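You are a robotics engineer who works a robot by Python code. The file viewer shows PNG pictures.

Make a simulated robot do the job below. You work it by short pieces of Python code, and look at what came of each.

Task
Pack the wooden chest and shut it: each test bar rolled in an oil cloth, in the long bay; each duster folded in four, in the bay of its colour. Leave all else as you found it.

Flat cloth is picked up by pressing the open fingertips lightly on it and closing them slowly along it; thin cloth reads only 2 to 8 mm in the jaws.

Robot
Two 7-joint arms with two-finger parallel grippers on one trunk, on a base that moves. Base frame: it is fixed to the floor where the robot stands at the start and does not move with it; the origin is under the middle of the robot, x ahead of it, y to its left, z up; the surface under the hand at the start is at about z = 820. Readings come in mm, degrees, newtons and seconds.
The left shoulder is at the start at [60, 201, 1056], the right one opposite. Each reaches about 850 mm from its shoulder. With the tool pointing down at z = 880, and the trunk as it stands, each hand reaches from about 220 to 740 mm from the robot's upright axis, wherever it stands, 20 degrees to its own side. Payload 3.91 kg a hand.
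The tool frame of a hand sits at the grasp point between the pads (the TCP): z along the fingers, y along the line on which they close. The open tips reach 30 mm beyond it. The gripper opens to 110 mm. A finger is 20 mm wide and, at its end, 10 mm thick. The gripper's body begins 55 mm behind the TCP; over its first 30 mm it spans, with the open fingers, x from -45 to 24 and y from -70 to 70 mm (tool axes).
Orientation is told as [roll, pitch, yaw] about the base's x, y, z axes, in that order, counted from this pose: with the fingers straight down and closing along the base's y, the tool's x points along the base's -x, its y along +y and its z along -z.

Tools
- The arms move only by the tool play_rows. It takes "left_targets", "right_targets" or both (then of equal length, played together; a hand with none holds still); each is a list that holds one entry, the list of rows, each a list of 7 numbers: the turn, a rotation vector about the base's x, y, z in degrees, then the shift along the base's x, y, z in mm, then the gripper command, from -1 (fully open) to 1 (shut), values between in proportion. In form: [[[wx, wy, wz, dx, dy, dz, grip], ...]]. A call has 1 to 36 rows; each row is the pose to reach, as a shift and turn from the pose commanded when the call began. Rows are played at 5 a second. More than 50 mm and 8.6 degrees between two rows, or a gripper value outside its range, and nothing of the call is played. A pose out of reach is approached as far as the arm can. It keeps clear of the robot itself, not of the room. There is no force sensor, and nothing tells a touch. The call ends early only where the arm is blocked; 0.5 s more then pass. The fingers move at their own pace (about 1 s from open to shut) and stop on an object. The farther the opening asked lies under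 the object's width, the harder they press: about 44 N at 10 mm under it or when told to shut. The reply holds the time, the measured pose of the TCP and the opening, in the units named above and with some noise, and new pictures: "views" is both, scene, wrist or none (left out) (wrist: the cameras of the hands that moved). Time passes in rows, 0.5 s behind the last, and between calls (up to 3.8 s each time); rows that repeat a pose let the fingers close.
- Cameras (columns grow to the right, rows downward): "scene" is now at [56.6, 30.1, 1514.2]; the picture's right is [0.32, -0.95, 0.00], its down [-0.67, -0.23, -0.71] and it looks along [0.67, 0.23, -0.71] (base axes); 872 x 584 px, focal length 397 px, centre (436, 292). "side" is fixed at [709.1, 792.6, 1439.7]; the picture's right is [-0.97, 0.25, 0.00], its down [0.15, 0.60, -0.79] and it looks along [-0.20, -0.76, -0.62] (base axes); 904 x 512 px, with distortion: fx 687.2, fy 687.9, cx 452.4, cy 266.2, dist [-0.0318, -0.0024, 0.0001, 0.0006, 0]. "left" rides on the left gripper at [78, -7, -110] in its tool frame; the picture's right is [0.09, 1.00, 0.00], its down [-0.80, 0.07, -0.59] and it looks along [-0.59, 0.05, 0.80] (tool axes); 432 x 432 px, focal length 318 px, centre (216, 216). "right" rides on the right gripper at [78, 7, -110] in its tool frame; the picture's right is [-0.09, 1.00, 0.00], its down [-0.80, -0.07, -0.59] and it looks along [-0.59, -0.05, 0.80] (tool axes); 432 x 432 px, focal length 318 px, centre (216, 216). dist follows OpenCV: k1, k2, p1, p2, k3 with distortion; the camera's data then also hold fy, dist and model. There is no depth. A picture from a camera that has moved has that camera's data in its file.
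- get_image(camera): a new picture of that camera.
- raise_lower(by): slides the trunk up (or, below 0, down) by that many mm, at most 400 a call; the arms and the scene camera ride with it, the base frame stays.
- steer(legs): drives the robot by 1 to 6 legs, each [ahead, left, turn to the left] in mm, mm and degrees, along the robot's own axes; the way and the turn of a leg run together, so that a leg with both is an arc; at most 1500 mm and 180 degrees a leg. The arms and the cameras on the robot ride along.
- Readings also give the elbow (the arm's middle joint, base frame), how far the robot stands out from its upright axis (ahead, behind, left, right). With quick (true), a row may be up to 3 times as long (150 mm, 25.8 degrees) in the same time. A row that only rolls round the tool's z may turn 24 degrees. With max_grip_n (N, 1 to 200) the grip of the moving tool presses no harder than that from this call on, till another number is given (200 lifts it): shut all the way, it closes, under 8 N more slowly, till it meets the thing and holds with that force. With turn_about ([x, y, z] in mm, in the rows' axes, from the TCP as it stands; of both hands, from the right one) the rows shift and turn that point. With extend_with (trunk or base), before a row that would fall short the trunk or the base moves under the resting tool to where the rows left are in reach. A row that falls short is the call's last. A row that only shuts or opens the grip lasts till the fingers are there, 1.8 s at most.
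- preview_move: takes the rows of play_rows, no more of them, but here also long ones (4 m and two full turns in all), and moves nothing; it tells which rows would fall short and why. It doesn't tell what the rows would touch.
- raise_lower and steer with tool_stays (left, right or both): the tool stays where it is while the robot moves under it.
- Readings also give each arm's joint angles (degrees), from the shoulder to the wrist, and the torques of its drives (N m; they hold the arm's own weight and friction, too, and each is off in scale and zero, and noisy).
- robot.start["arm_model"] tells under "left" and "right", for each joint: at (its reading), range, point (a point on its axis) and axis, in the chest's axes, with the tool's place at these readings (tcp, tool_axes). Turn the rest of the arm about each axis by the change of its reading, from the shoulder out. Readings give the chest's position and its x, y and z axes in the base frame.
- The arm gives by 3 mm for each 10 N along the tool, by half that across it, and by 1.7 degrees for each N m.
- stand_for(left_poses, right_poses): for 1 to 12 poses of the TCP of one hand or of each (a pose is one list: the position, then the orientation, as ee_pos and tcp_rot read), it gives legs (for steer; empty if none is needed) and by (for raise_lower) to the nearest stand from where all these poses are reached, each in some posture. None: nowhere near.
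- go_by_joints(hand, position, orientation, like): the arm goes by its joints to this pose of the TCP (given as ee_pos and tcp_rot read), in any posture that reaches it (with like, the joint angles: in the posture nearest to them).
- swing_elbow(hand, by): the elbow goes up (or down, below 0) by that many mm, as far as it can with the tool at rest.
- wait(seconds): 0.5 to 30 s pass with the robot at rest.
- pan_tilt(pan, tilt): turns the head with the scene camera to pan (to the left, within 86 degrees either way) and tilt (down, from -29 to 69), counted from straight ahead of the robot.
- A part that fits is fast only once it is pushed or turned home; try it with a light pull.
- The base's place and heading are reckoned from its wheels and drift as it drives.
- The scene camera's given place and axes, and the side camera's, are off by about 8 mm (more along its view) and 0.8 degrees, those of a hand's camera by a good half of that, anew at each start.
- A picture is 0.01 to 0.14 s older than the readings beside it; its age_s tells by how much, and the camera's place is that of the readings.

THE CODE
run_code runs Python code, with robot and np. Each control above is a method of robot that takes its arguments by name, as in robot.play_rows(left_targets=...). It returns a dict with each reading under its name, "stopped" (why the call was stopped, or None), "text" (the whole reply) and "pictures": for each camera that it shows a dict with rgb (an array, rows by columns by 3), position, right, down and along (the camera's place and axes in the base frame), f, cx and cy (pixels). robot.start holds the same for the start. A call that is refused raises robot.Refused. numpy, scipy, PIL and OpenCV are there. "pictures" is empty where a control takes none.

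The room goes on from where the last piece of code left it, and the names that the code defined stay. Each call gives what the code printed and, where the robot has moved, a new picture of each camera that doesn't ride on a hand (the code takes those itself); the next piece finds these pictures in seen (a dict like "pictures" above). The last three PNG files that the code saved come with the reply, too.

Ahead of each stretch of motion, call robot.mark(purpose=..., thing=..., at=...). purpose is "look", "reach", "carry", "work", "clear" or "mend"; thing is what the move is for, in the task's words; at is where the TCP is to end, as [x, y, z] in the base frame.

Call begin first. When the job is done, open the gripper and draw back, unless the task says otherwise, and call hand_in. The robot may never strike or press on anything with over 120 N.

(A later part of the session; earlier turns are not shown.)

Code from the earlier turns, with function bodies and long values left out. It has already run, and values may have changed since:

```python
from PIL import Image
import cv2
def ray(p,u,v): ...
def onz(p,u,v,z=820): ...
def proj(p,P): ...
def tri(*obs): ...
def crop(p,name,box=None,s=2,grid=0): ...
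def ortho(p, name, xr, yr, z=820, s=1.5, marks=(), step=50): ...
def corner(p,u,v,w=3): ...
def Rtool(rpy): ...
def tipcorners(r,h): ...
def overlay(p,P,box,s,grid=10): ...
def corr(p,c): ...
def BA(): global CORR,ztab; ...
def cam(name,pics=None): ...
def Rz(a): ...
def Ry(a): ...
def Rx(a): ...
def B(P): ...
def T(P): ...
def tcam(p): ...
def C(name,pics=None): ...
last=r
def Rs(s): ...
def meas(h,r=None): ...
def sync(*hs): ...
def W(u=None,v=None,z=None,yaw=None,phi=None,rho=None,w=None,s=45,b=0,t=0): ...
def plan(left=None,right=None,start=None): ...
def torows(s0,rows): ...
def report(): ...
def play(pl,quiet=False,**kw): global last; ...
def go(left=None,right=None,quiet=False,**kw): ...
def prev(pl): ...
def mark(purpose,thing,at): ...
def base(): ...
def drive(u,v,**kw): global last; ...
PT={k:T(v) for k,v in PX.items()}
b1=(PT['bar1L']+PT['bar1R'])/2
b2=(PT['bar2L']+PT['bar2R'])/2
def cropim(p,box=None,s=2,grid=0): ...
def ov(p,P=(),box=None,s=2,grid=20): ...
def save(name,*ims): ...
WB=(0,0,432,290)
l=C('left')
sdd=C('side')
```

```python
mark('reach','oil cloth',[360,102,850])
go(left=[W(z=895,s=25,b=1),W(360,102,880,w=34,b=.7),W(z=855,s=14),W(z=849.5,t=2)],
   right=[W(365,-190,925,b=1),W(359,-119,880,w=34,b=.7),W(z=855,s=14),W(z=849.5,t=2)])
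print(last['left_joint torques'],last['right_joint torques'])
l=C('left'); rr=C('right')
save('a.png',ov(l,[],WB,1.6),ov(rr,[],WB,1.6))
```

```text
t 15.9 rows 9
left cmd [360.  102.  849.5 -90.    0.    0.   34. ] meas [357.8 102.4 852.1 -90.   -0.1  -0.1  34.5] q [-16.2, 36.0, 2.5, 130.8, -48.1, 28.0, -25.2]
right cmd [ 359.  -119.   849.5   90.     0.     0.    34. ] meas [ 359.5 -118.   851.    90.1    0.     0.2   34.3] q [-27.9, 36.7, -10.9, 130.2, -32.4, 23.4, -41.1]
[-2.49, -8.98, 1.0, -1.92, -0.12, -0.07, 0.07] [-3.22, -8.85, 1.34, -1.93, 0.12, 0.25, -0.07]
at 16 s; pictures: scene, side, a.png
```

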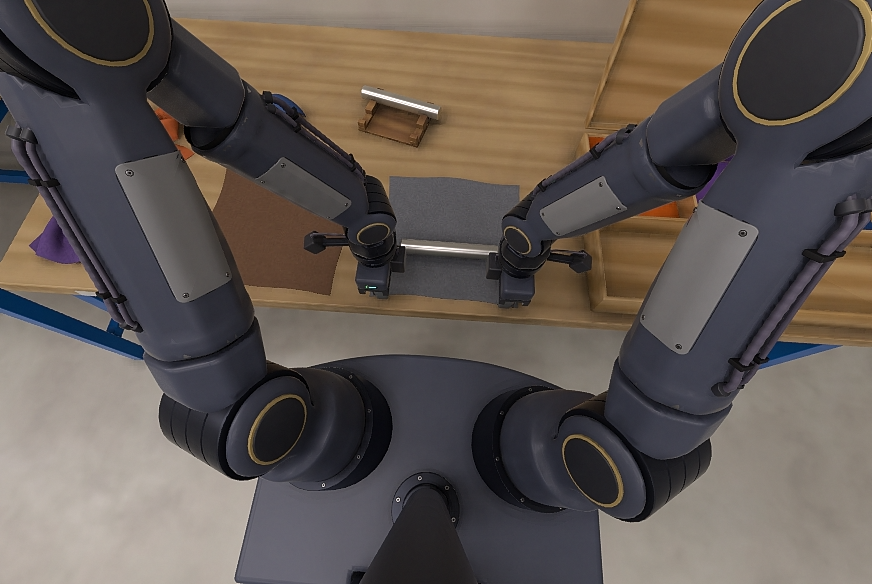

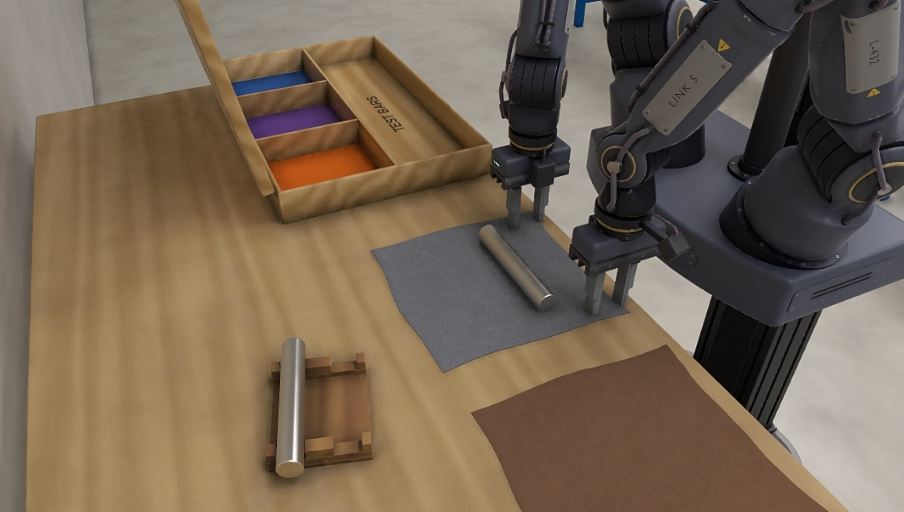

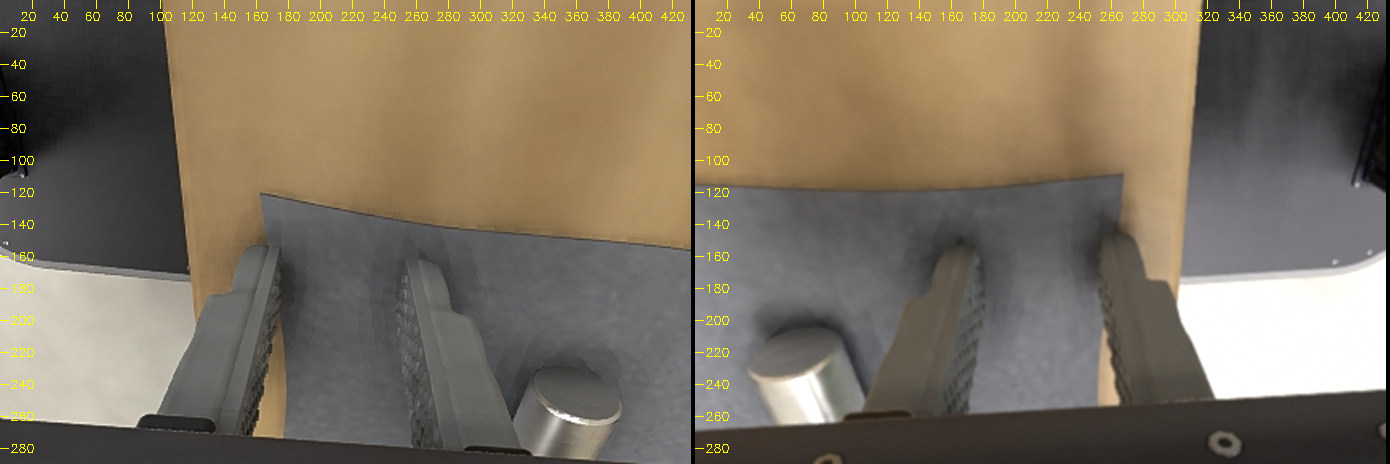

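```python
mark('work','oil cloth',[375,102,849])
go(left=[W(375,z=849,w=0,t=7),W(t=2)],right=[W(374,z=848.5,w=0,t=7),W(t=2)])
l=C('left'); rr=C('right'); sdd=C('side')
save('a.png',ov(l,[],WB,1.6),ov(rr,[],WB,1.6))
save('b.png',ov(sdd,[],(440,170,680,360),4))
```

```text
t 17.7 rows 9
left cmd [375. 102. 849. -90.   0.   0.   0.] meas [373.9 100.6 852.6 -89.7   0.1  -0.2   6.9] q [-14.2, 36.9, 3.9, 127.8, -46.4, 29.9, -28.2]
right cmd [ 374.  -119.   848.5   90.     0.     0.     0. ] meas [ 372.  -116.9  851.6   89.8    0.2    0.1    7.2] q [-25.9, 37.5, -9.7, 127.4, -31.5, 25.4, -43.0]
at 18 s; pictures: scene, side, a.png, b.png
```

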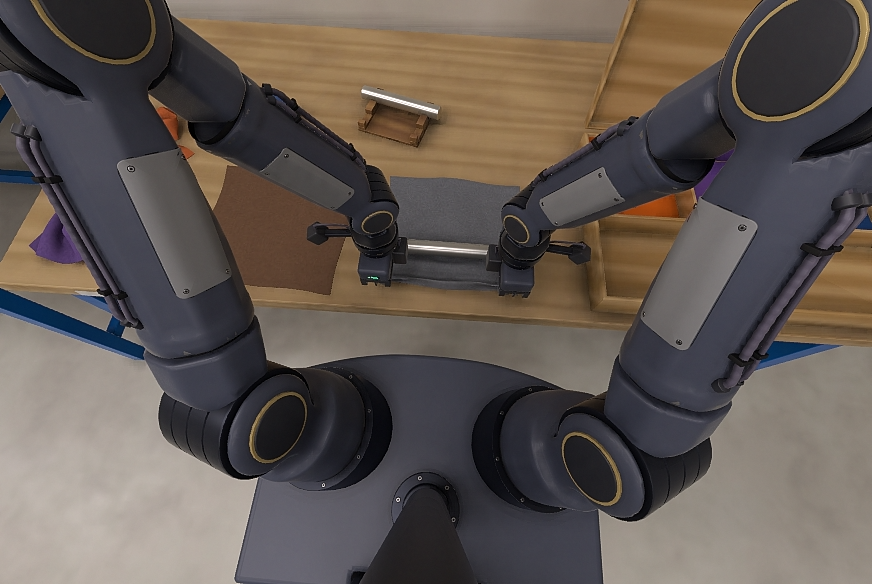

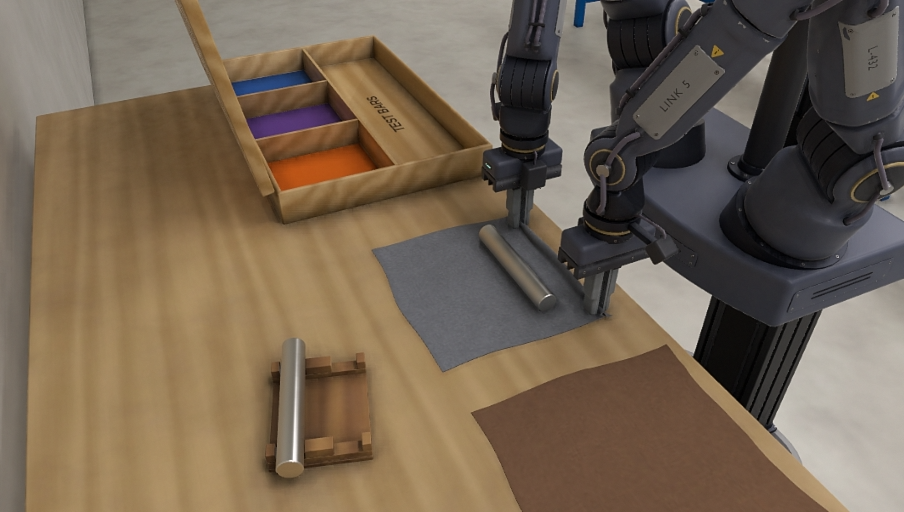

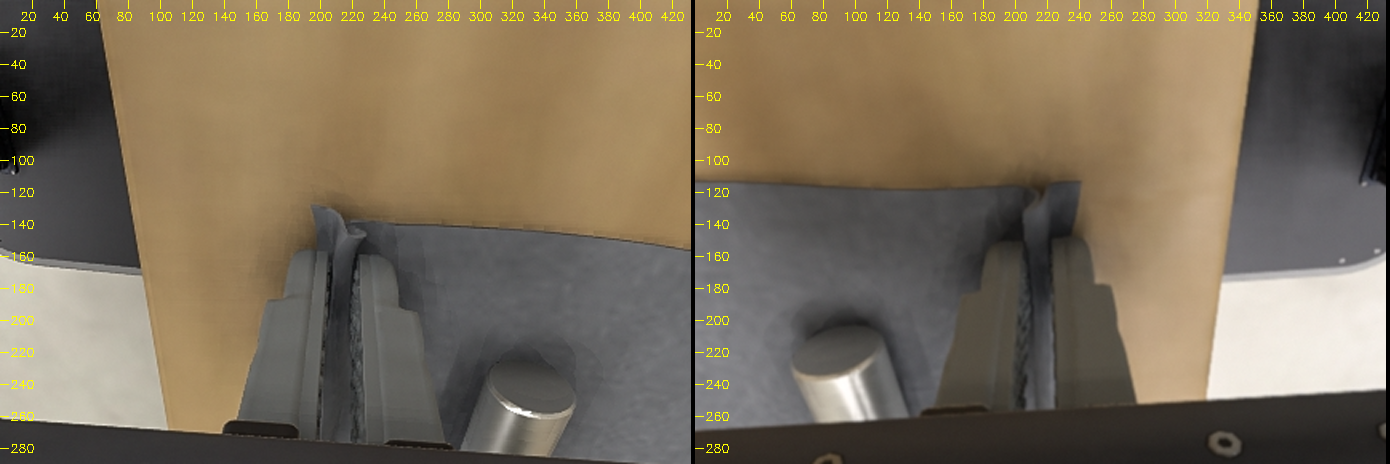

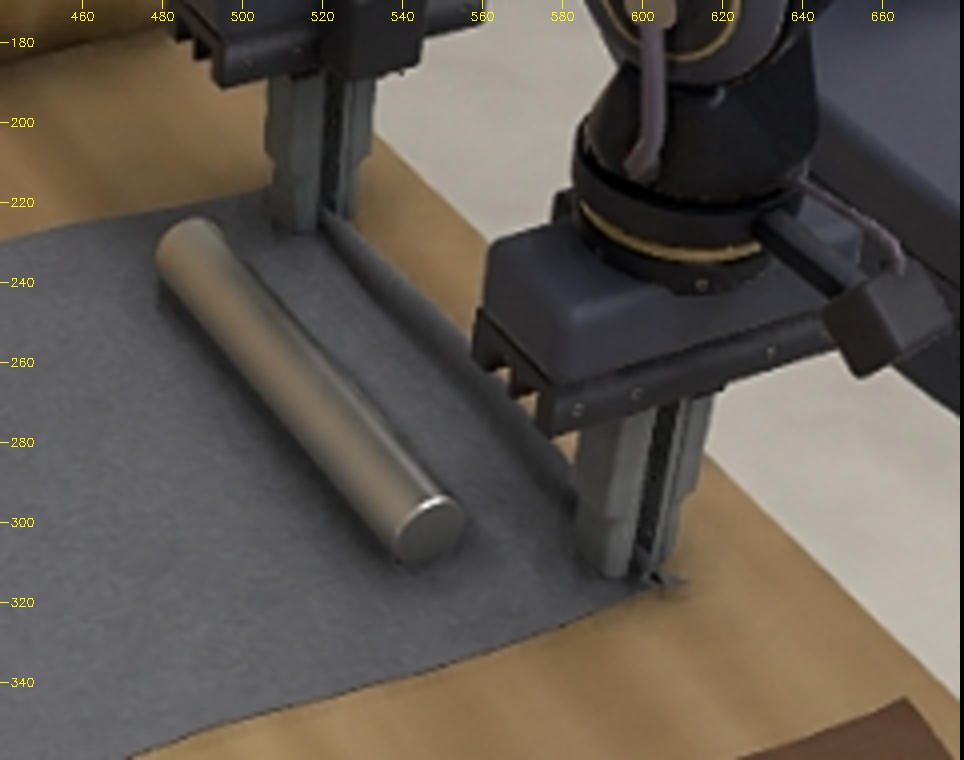

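```python
def TIP(u,z,phi,d=30,**k):
    a=np.radians(phi); return W(u=u+d*np.sin(a),z=z+d*np.cos(a),phi=phi,**k)
def flap_path(ub):
    return [TIP(ub-59,837,5,s=14,b=1),TIP(ub-44,856,16,s=14,b=1),TIP(ub-16,868,30,s=14,b=1),TIP(ub+5,863,42,s=12,b=1),TIP(ub+13,853,52,s=10)]
fp=flap_path(437)
pl=plan(left=fp,right=fp); prev(pl)
mark('work','oil cloth',pl['left'][-1])
play(pl)
l=C('left'); rr=C('right'); sdd=C('side')
save('a.png',ov(l,[],WB,1.6),ov(rr,[],WB,1.6))
save('b.png',ov(sdd,[],(420,170,660,360),3))
```

```text
every row is in reach
t 20.4 rows 11
left cmd [473.6 102.  871.5 -90.   52.    0.    0. ] meas [473.4 100.9 870.9 -89.5  52.2  -0.7   6.5] q [0.9, 67.4, 14.2, 67.7, -15.4, 101.3, -62.9]
right cmd [ 473.6 -119.   871.5   90.    52.     0.     0. ] meas [ 474.9 -118.1  872.8   89.5   52.2    0.5    6.5] q [-6.6, 67.4, 1.3, 65.9, -7.4, 101.3, -70.5]
at 20 s; pictures: scene, side, a.png, b.png
```

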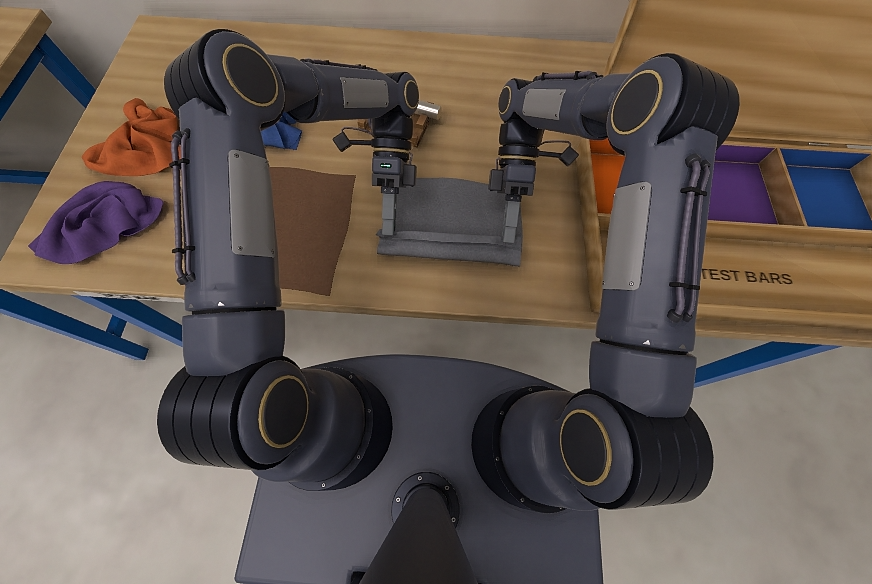

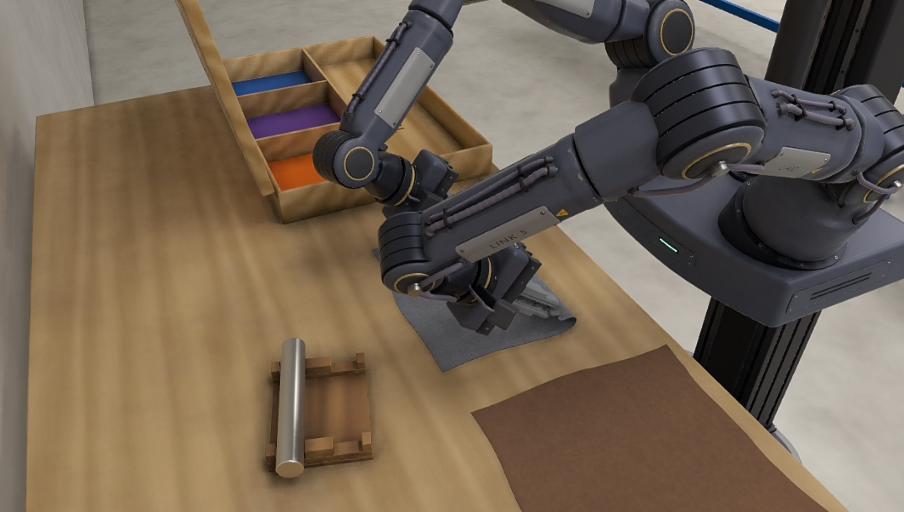

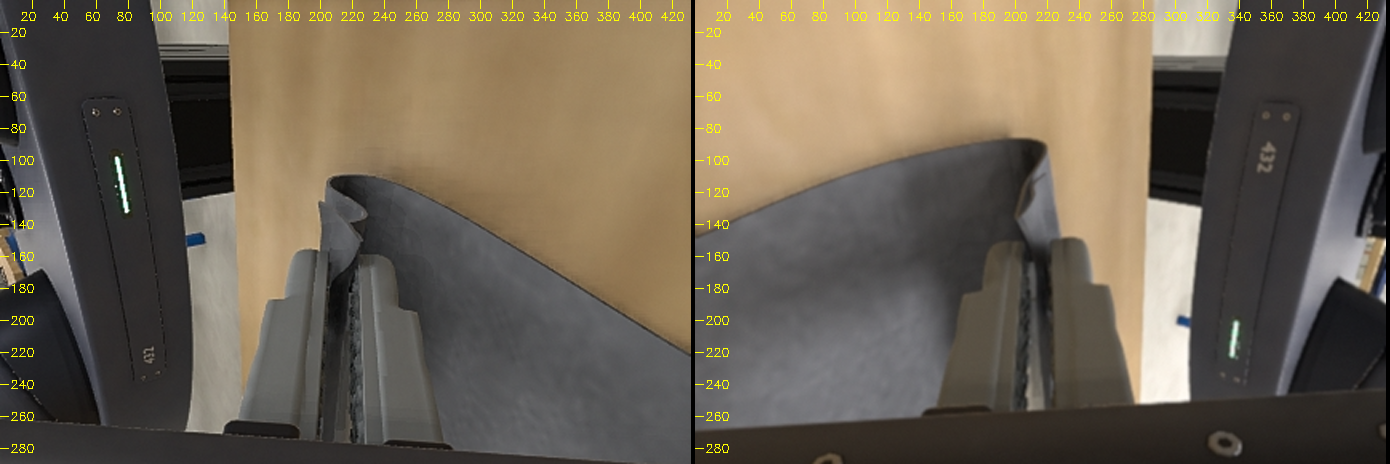

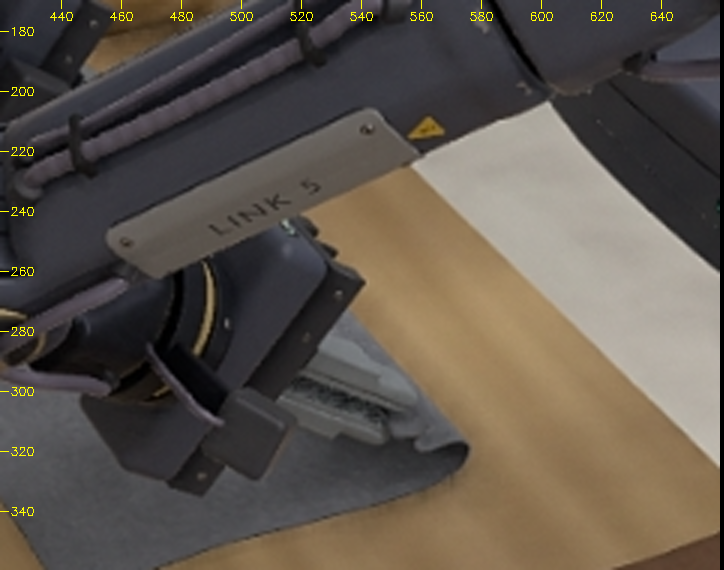

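```python
def orth(p,ur,vr,z=821,s=2,marks=(),step=50):
    ortho(p,'/tmp/o.png',ur,vr,z,s,marks,step); return np.array(Image.open('/tmp/o.png'))
s=C('scene')
save('a.png',ov(s,[[437,81,836],[437,-99,836]],(360,165,540,290),5))
print(onz(sdd,575.5,319,832), onz(s,450,259,828),onz(s,378,253,828))
```

```text
[418.2 118.7 832. ] [419.1 -15.7 828. ] [420.7 119.2 828. ]
at 20 s; pictures: a.png
```

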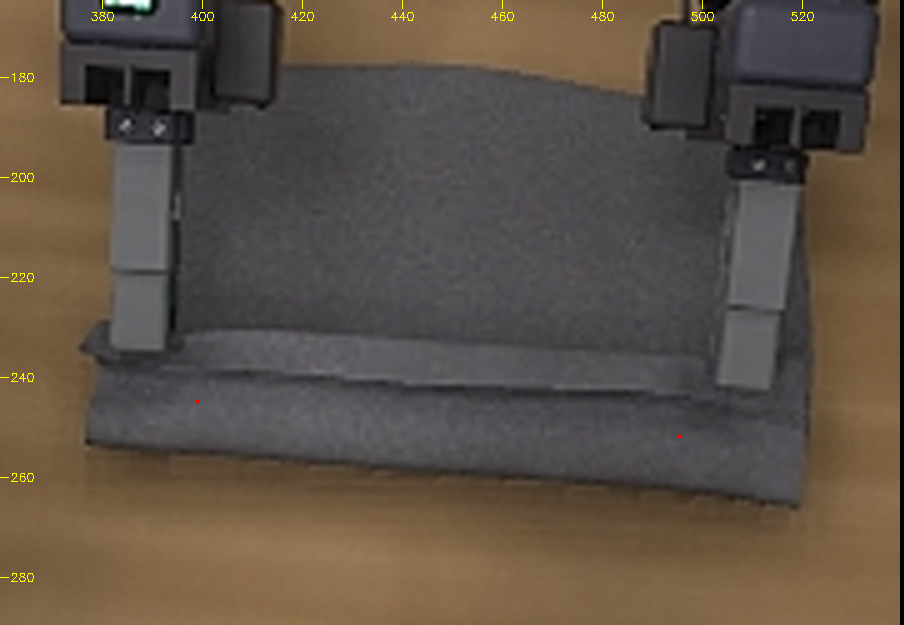

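```python
mark('clear','oil cloth',[430,60,915])
def rel(v1):
    return [TIP(452,847,52,s=10),W(w=28,t=1),TIP(480,862,50,s=16,b=.8),TIP(470,892,25,b=1),TIP(437,885,-15,v=v1,w=52)]
go(left=rel(61),right=rel(-79))
l=C('left'); rr=C('right'); sdd=C('side'); s=C('scene')
save('a.png',ov(l,[],WB,1.6),ov(rr,[],WB,1.6))
save('b.png',ov(sdd,[],(440,200,640,360),4),ov(s,[],(360,165,540,290),4))
```

```text
t 23.9 rows 12
left cmd [429.2  61.  914.  -90.  -15.    0.   52. ] meas [429.2  60.1 915.2 -90.1 -15.1  -0.   51.9] q [-25.4, 31.1, 3.1, 123.3, -54.1, 33.1, -16.0]
right cmd [429.2 -79.  914.   90.  -15.    0.   52. ] meas [429.4 -77.6 914.4  90.  -14.8   0.3  52.4] q [-38.3, 31.8, -13.1, 123.0, -41.0, 26.8, -28.8]
at 24 s; pictures: scene, side, a.png, b.png
```

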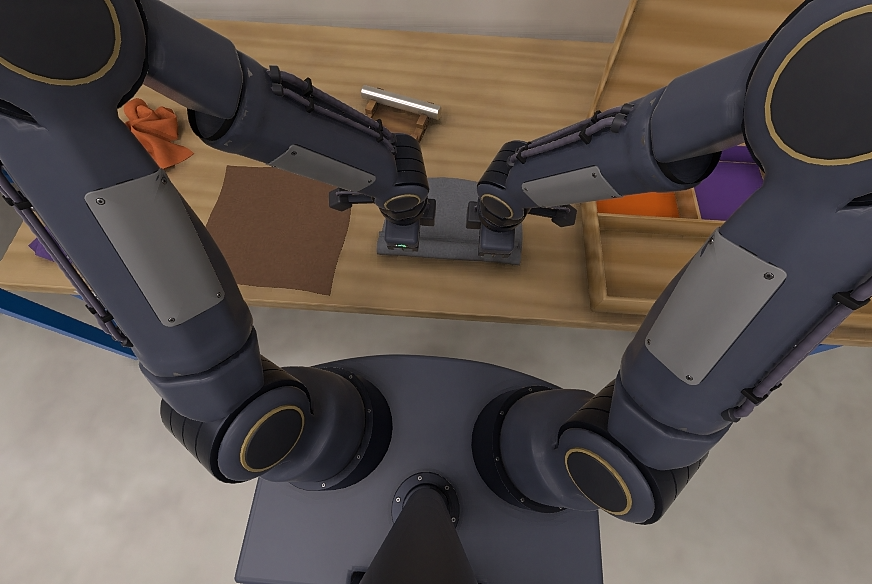

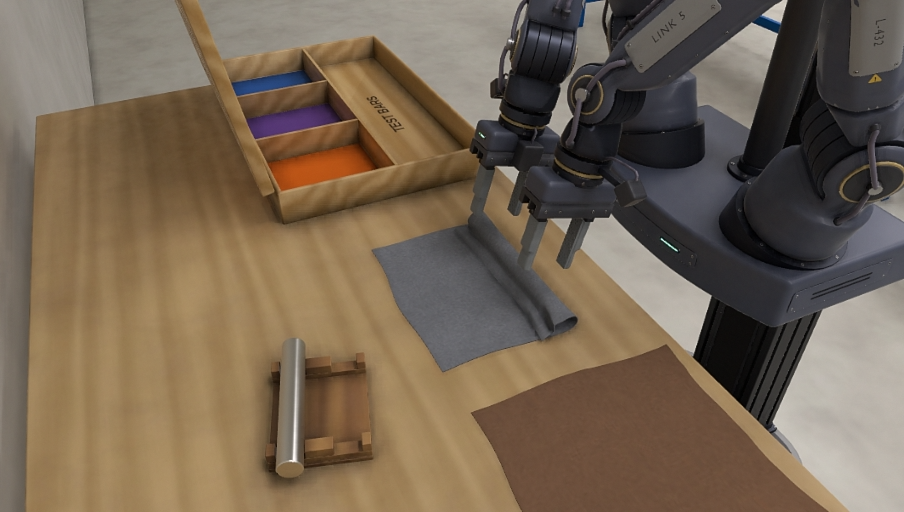

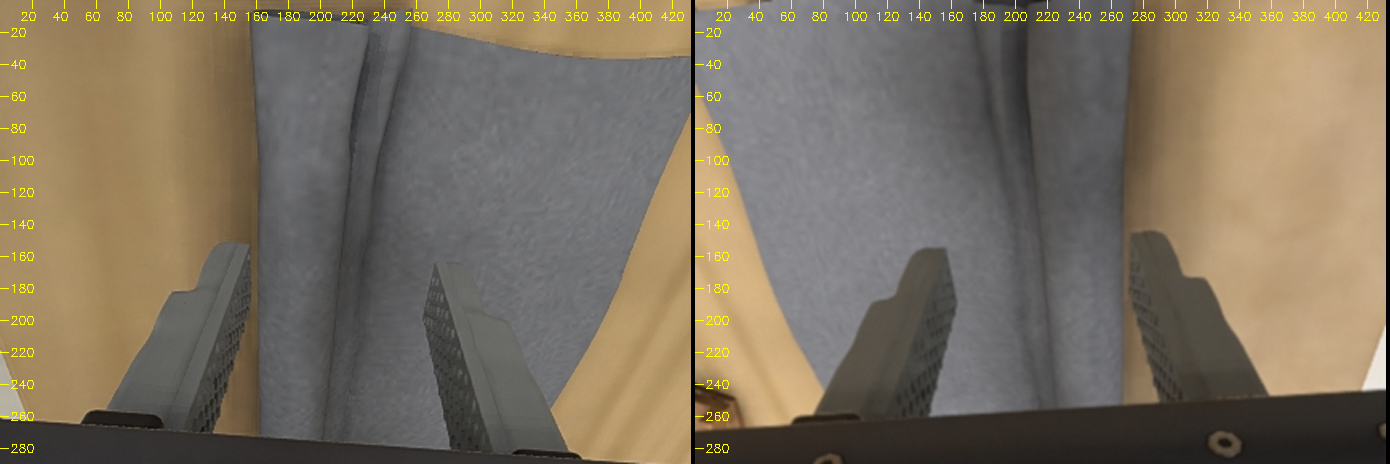

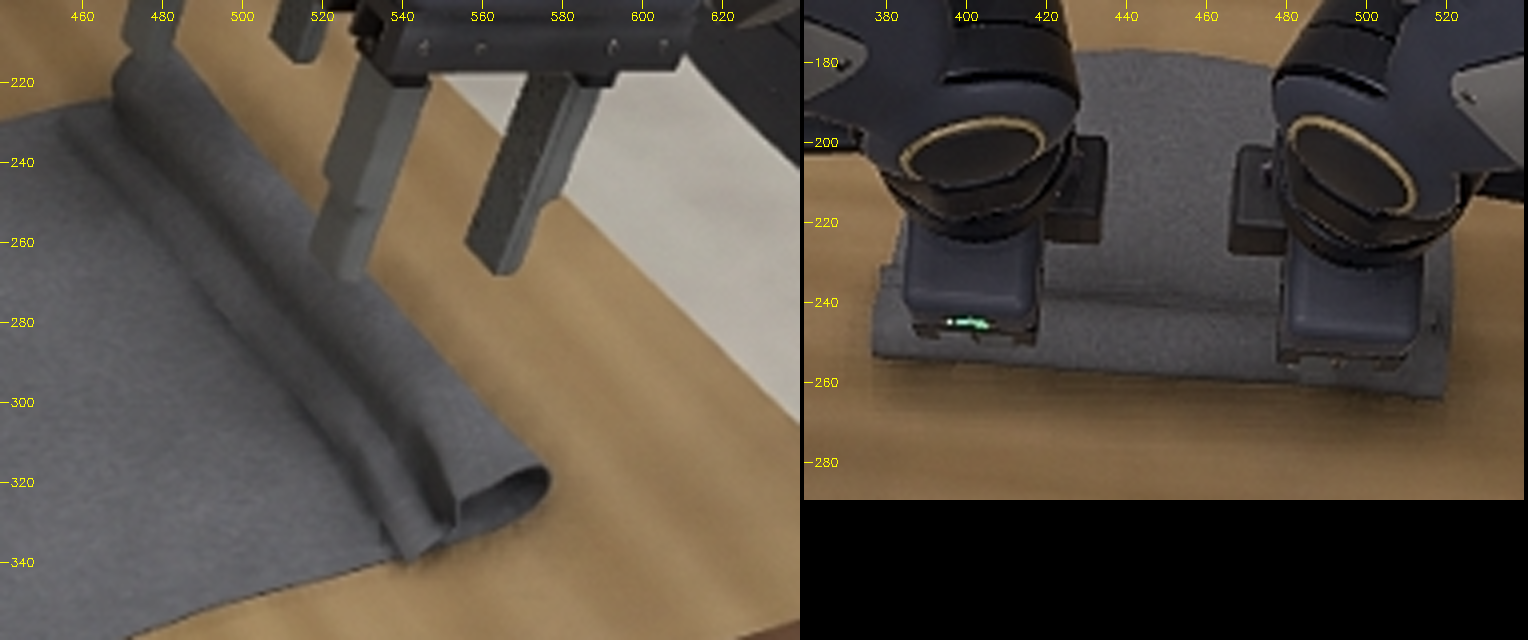

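```python
def BAR(u,z,phi,**k): return TIP(u,z,phi,d=26,**k)
mark('reach','test bar in oil cloth',[430,61,862])
p=[BAR(437,837.5,-15,w=48,s=20),W(w=28,t=1)]
go(left=p,right=p)
mark('work','test bar in oil cloth',[487,61,880])
p=[BAR(451,851,15,s=10,b=1),BAR(467,862,50,s=10)]
go(left=p,right=p)
def look(box=(440,200,640,360),sbox=(360,165,540,290),k=1.6):
    global l,rr,sdd,s
    l=C('left'); rr=C('right'); sdd=C('side'); s=C('scene')
    save('a.png',ov(l,[],WB,k),ov(rr,[],WB,k))
    save('b.png',ov(sdd,[],box,640/(box[2]-box[0])),ov(s,[],sbox,720/(sbox[2]-sbox[0])))
look()
```

```text
t 25.4 rows 4
left cmd [430.3  61.  862.6 -90.  -15.    0.   28. ] meas [430.2  58.7 862.  -90.2 -14.8  -0.1  29.7] q [-27.7, 39.9, -3.3, 124.1, -66.1, 24.4, -3.9]
right cmd [430.3 -79.  862.6  90.  -15.    0.   28. ] meas [429.2 -77.5 863.1  89.8 -14.7   0.1  29.8] q [-41.5, 41.7, -20.1, 123.9, -44.3, 15.5, -23.5]
t 27.7 rows 8
left cmd [486.9  61.  878.7 -90.   50.    0.   28. ] meas [487.2  58.4 879.7 -89.8  49.9  -0.   27.7] q [-2.1, 70.6, 18.5, 61.9, -16.5, 102.9, -58.1]
right cmd [486.9 -79.  878.7  90.   50.    0.   28. ] meas [487.3 -77.3 877.8  90.   50.1   0.3  27.8] q [-7.6, 70.1, 8.2, 60.9, -9.7, 102.5, -64.6]
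at 28 s; pictures: scene, side, a.png, b.png
```

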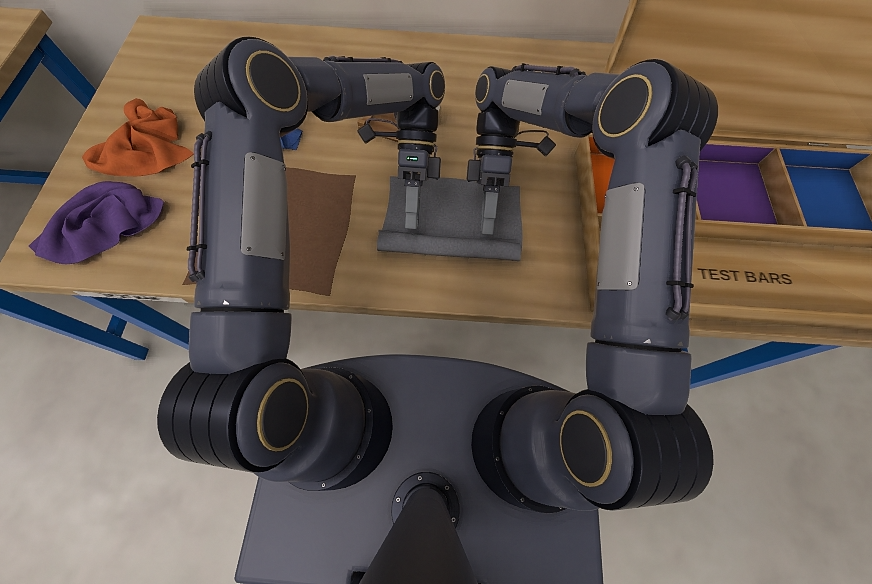

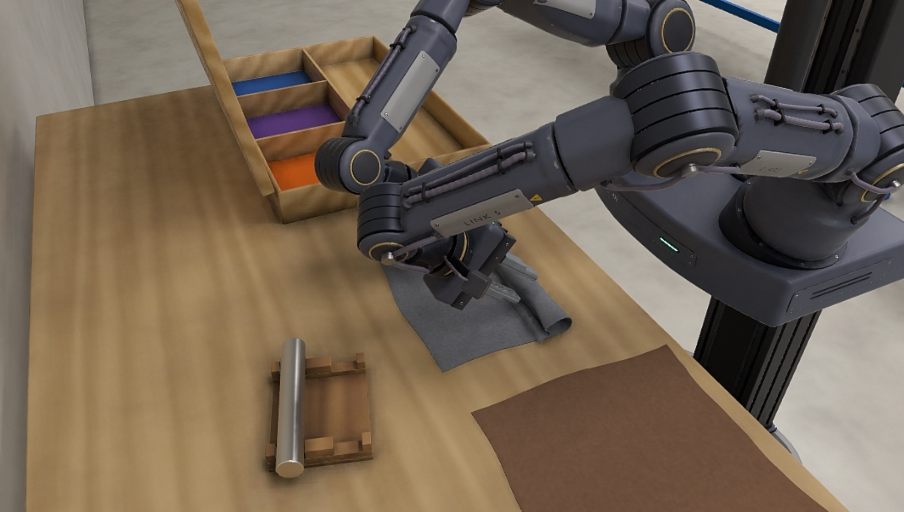

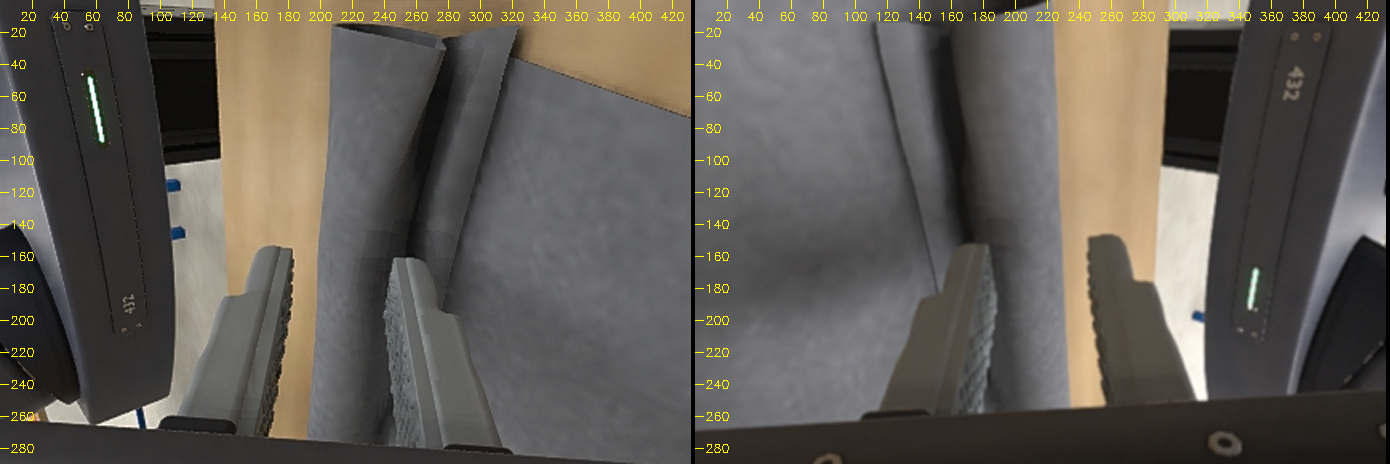

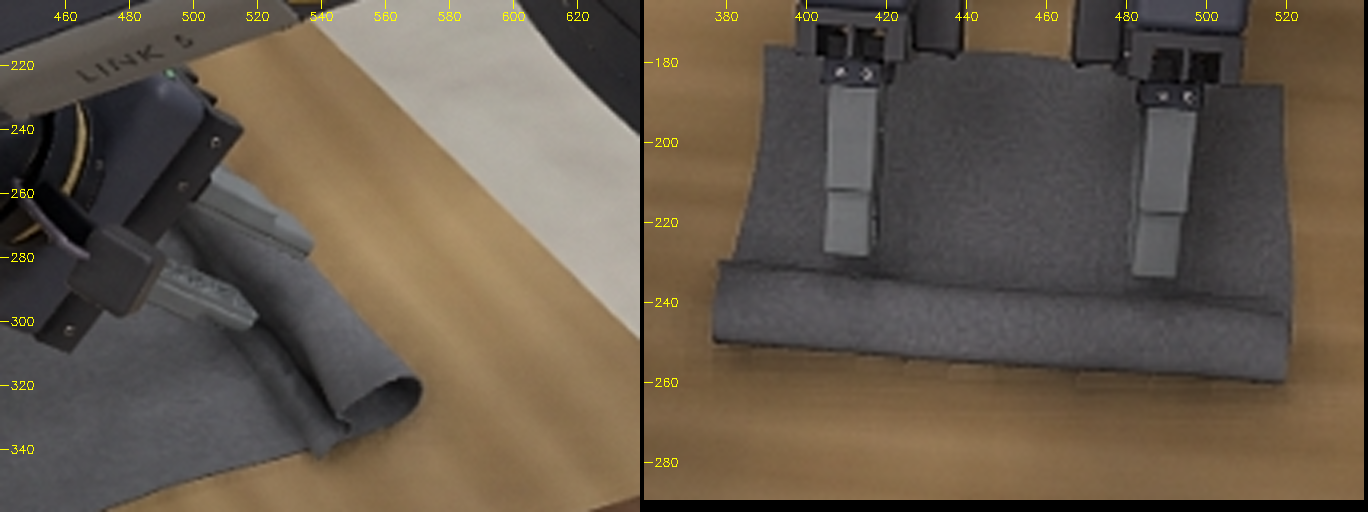

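```python
def silh(p,u,v,r=15.5,zc=836,side=1):
    o,d=ray(p,u,v); P=o+d*(zc-o[2])/d[2]
    c=abs(d[2])/np.hypot(d[0],d[2]); return P+np.array([side*r/c,0,0])
def edge_rows(p,cols,v0,v1):
    im=p['rgb'].astype(float); g=im[...,0]-im[...,2]; out=[]
    for c in cols:
        a=g[v0:v1,c-2:c+3].mean(1); d=np.diff(a); i=int(np.argmax(d)); w=np.clip(d[max(i-1,0):i+2],0,None)
        out.append((c,v0+.5+np.sum(w*np.arange(max(i-1,0),max(i-1,0)+len(w)))/w.sum()))
    return out
for c,v in edge_rows(s,[385,405,430,450,470,495,512],244,270): print(c,round(v,1),silh(s,c,v))
save('a.png',ov(sdd,[],(510,290,590,350),10,10))
print([onz(sdd,*a,z) for a,z in(((571.5,323),836),((547,333),826),((540,342),822))])
```

```text
385 250.6 [440.3 105.6 836. ]
405 252.4 [439.5  68.3 836. ]
430 254.5 [439.   21.9 836. ]
450 255.7 [439.6 -15.1 836. ]
470 257.4 [439.1 -52.2 836. ]
495 258.5 [440.6 -98.4 836. ]
512 260.4 [ 439.3 -129.8  836. ]
[array([429.6, 126.6, 836. ]), array([461.4, 120.8, 826. ]), array([475.4, 127.9, 822. ])]
at 28 s; pictures: a.png
```

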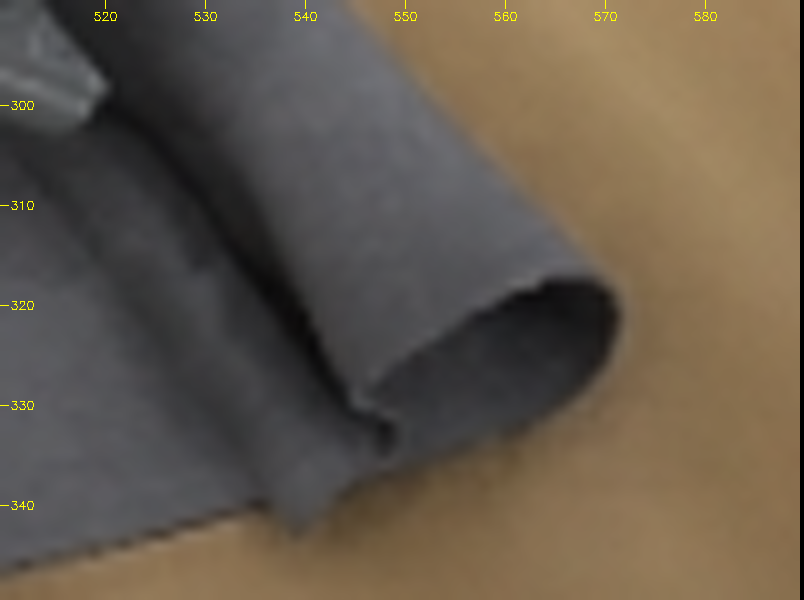

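```python
def BAR(u,z,phi,**k): return TIP(u,z,phi,d=22.5,**k)
mark('mend','test bar in oil cloth',[439,61,858])
p=[TIP(450,868,8,w=46,b=1),BAR(441,852,-8,s=14,b=.6),BAR(443,836,-8,s=10),W(w=0,t=1)]
go(left=p,right=p)
assert last['left_width']>27 and last['right_width']>27
mark('work','test bar in oil cloth',[491,61,882])
p=[BAR(457,854,18,s=10,b=1),BAR(474,868,50,s=10)]
go(left=p,right=p)
look()
```

```text
t 30.9 rows 10
left cmd [439.9  61.  858.3 -90.   -8.    0.    0. ] meas [439.4  60.7 857.9 -89.9  -8.3  -0.3  29.3] q [-19.0, 41.5, 4.0, 118.3, -53.2, 30.9, -20.0]
right cmd [439.9 -79.  858.3  90.   -8.    0.    0. ] meas [439.8 -79.3 859.6  90.1  -7.8   0.3  29.1] q [-27.2, 41.6, -6.6, 117.8, -40.3, 26.3, -32.8]
t 33.0 rows 8
left cmd [491.2  61.  882.5 -90.   50.    0.    0. ] meas [491.2  60.  884.2 -89.4  49.7  -0.5  29.3] q [-2.3, 70.3, 18.4, 61.2, -16.3, 103.5, -58.2]
right cmd [491.2 -79.  882.5  90.   50.    0.    0. ] meas [492.7 -79.8 882.6  90.   50.1   0.4  29.1] q [-6.8, 70.3, 9.8, 59.7, -10.8, 103.8, -64.0]
at 33 s; pictures: scene, side, a.png, b.png
```

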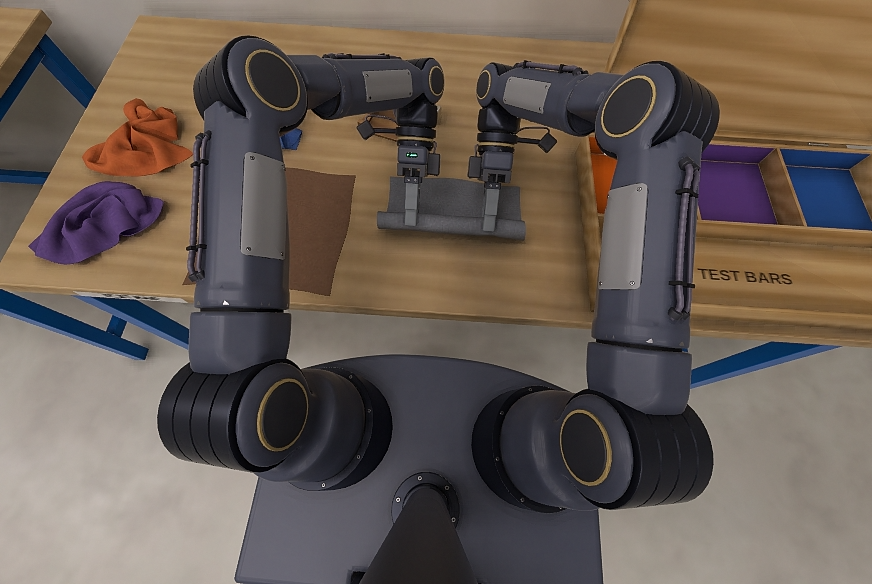

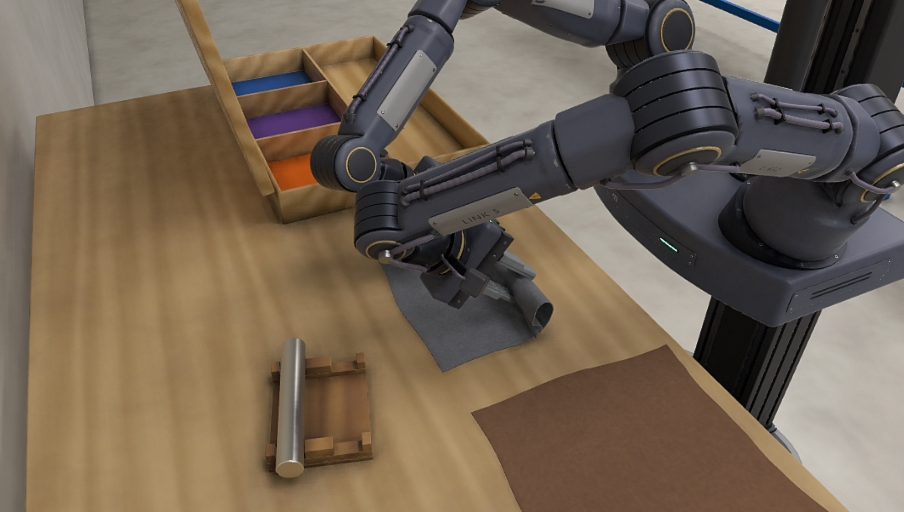

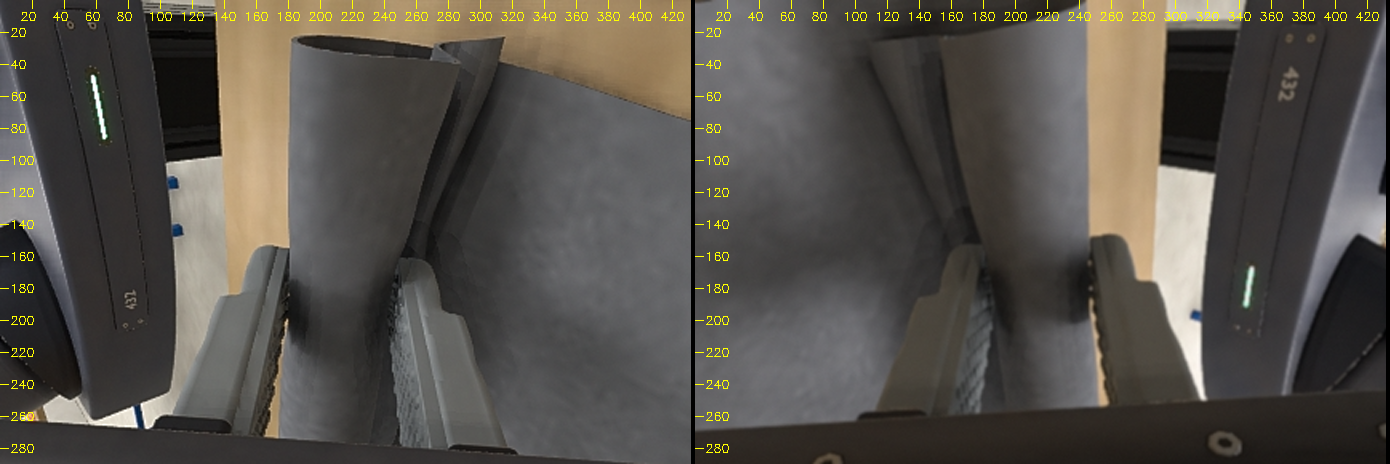

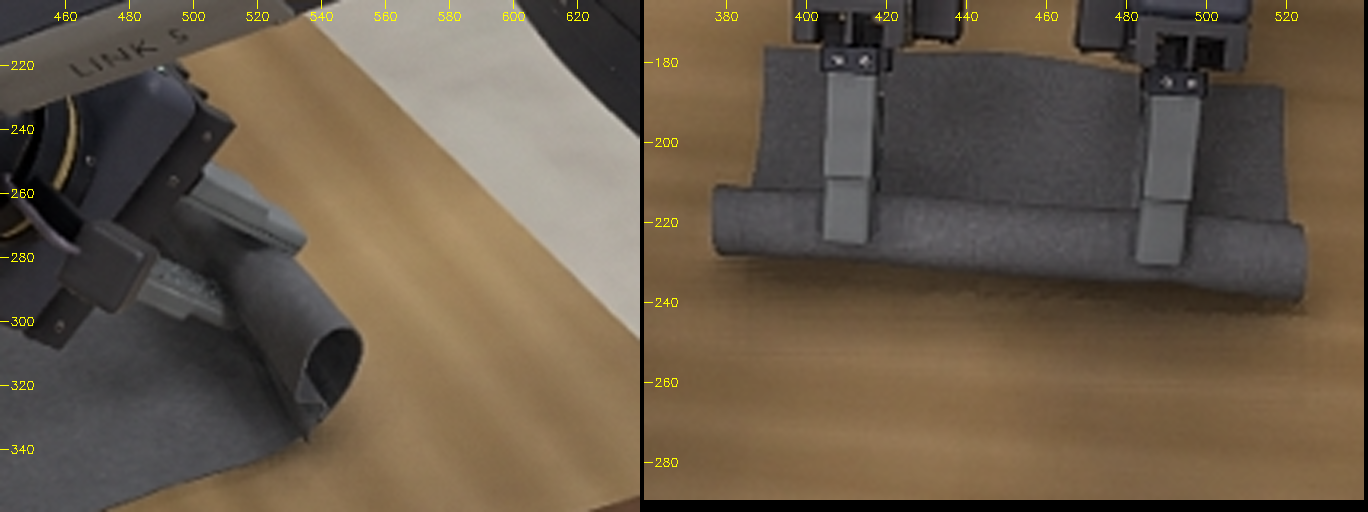

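```python
def section(p,v,ur,zr,s=8):
    us=np.arange(ur[1],ur[0],-1/s); zs=np.arange(zr[1],zr[0],-1/s)
    Z,U=np.meshgrid(zs,us,indexing='ij')
    uv=proj(p,np.stack([U.ravel(),np.full(U.size,v),Z.ravel()],1)).astype(np.float32).reshape(*U.shape,2)
    im=cv2.remap(p['rgb'],uv[...,0],uv[...,1],cv2.INTER_CUBIC)
    im=(255*(im/255.)**.7).astype(np.uint8)
    for u in range(int(ur[0])//10*10+10,int(ur[1]),10): cv2.putText(im,str(u),(int((ur[1]-u)*s)-12,12),0,.4,(255,255,0),1)
    for z in range(int(zr[0])//10*10+10,int(zr[1]),10): cv2.putText(im,str(z),(0,int((zr[1]-z)*s)+4),0,.4,(255,255,0),1)
    return im
def avg(name,n=4):
    ps=[C(name) for _ in range(n)]; p=dict(ps[0]); p['rgb']=np.mean([q['rgb'] for q in ps],0).astype(np.uint8); return p
sdd=avg('side')
save('a.png',section(sdd,122,(440,530),(805,895),7),ov(sdd,[],(505,285,565,345),10,10))
```

```text
at 37 s; pictures: a.png
```

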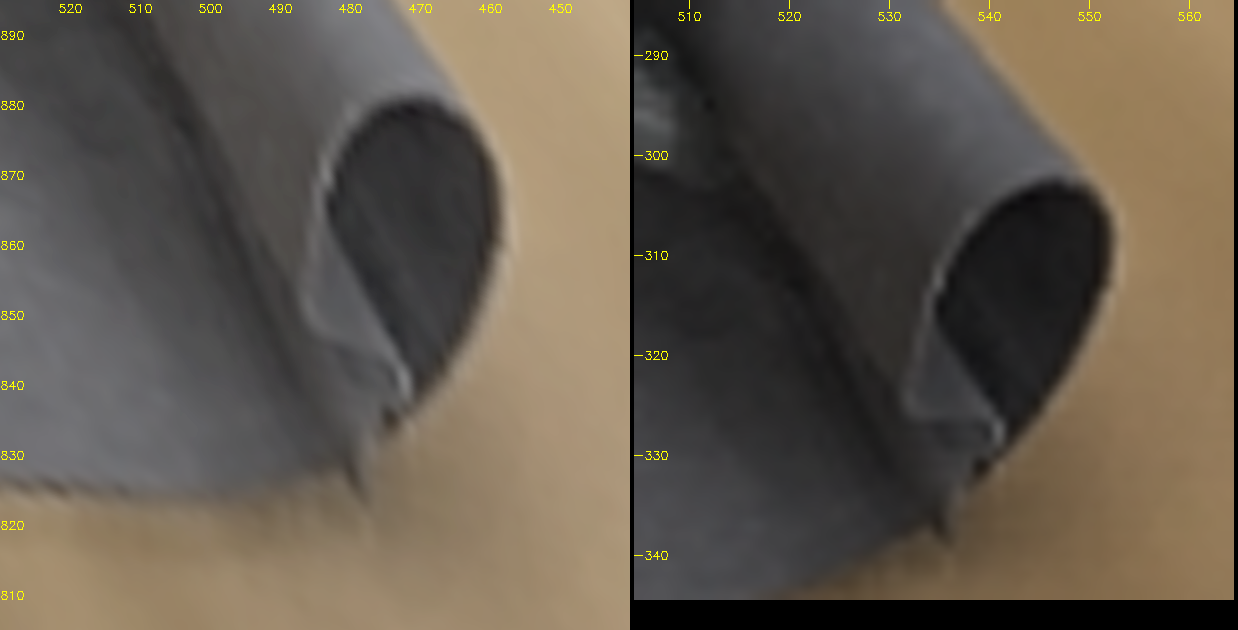

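```python
mark('work','test bar in oil cloth',[506,61,862])
p=[BAR(488,858,46,s=8,b=1),BAR(497,841.5,24,s=8)]
go(left=p,right=p)
look()
sdd=avg('side',3)
save('b.png',section(sdd,122,(440,530),(805,875),7),ov(s,[],(360,165,540,290),4))
```

```text
t 38.6 rows 5
left cmd [506.2  61.  862.1 -90.   24.    0.    0. ] meas [506.1  59.5 862.6 -89.8  23.9   0.2  29.2] q [-3.0, 59.6, 18.2, 78.7, -27.1, 75.5, -53.8]
right cmd [506.2 -79.  862.1  90.   24.    0.    0. ] meas [506.4 -79.8 861.4  90.3  24.2  -0.1  28.9] q [-9.3, 59.0, 8.1, 77.8, -19.3, 74.0, -60.9]
at 40 s; pictures: scene, side, a.png, b.png
```

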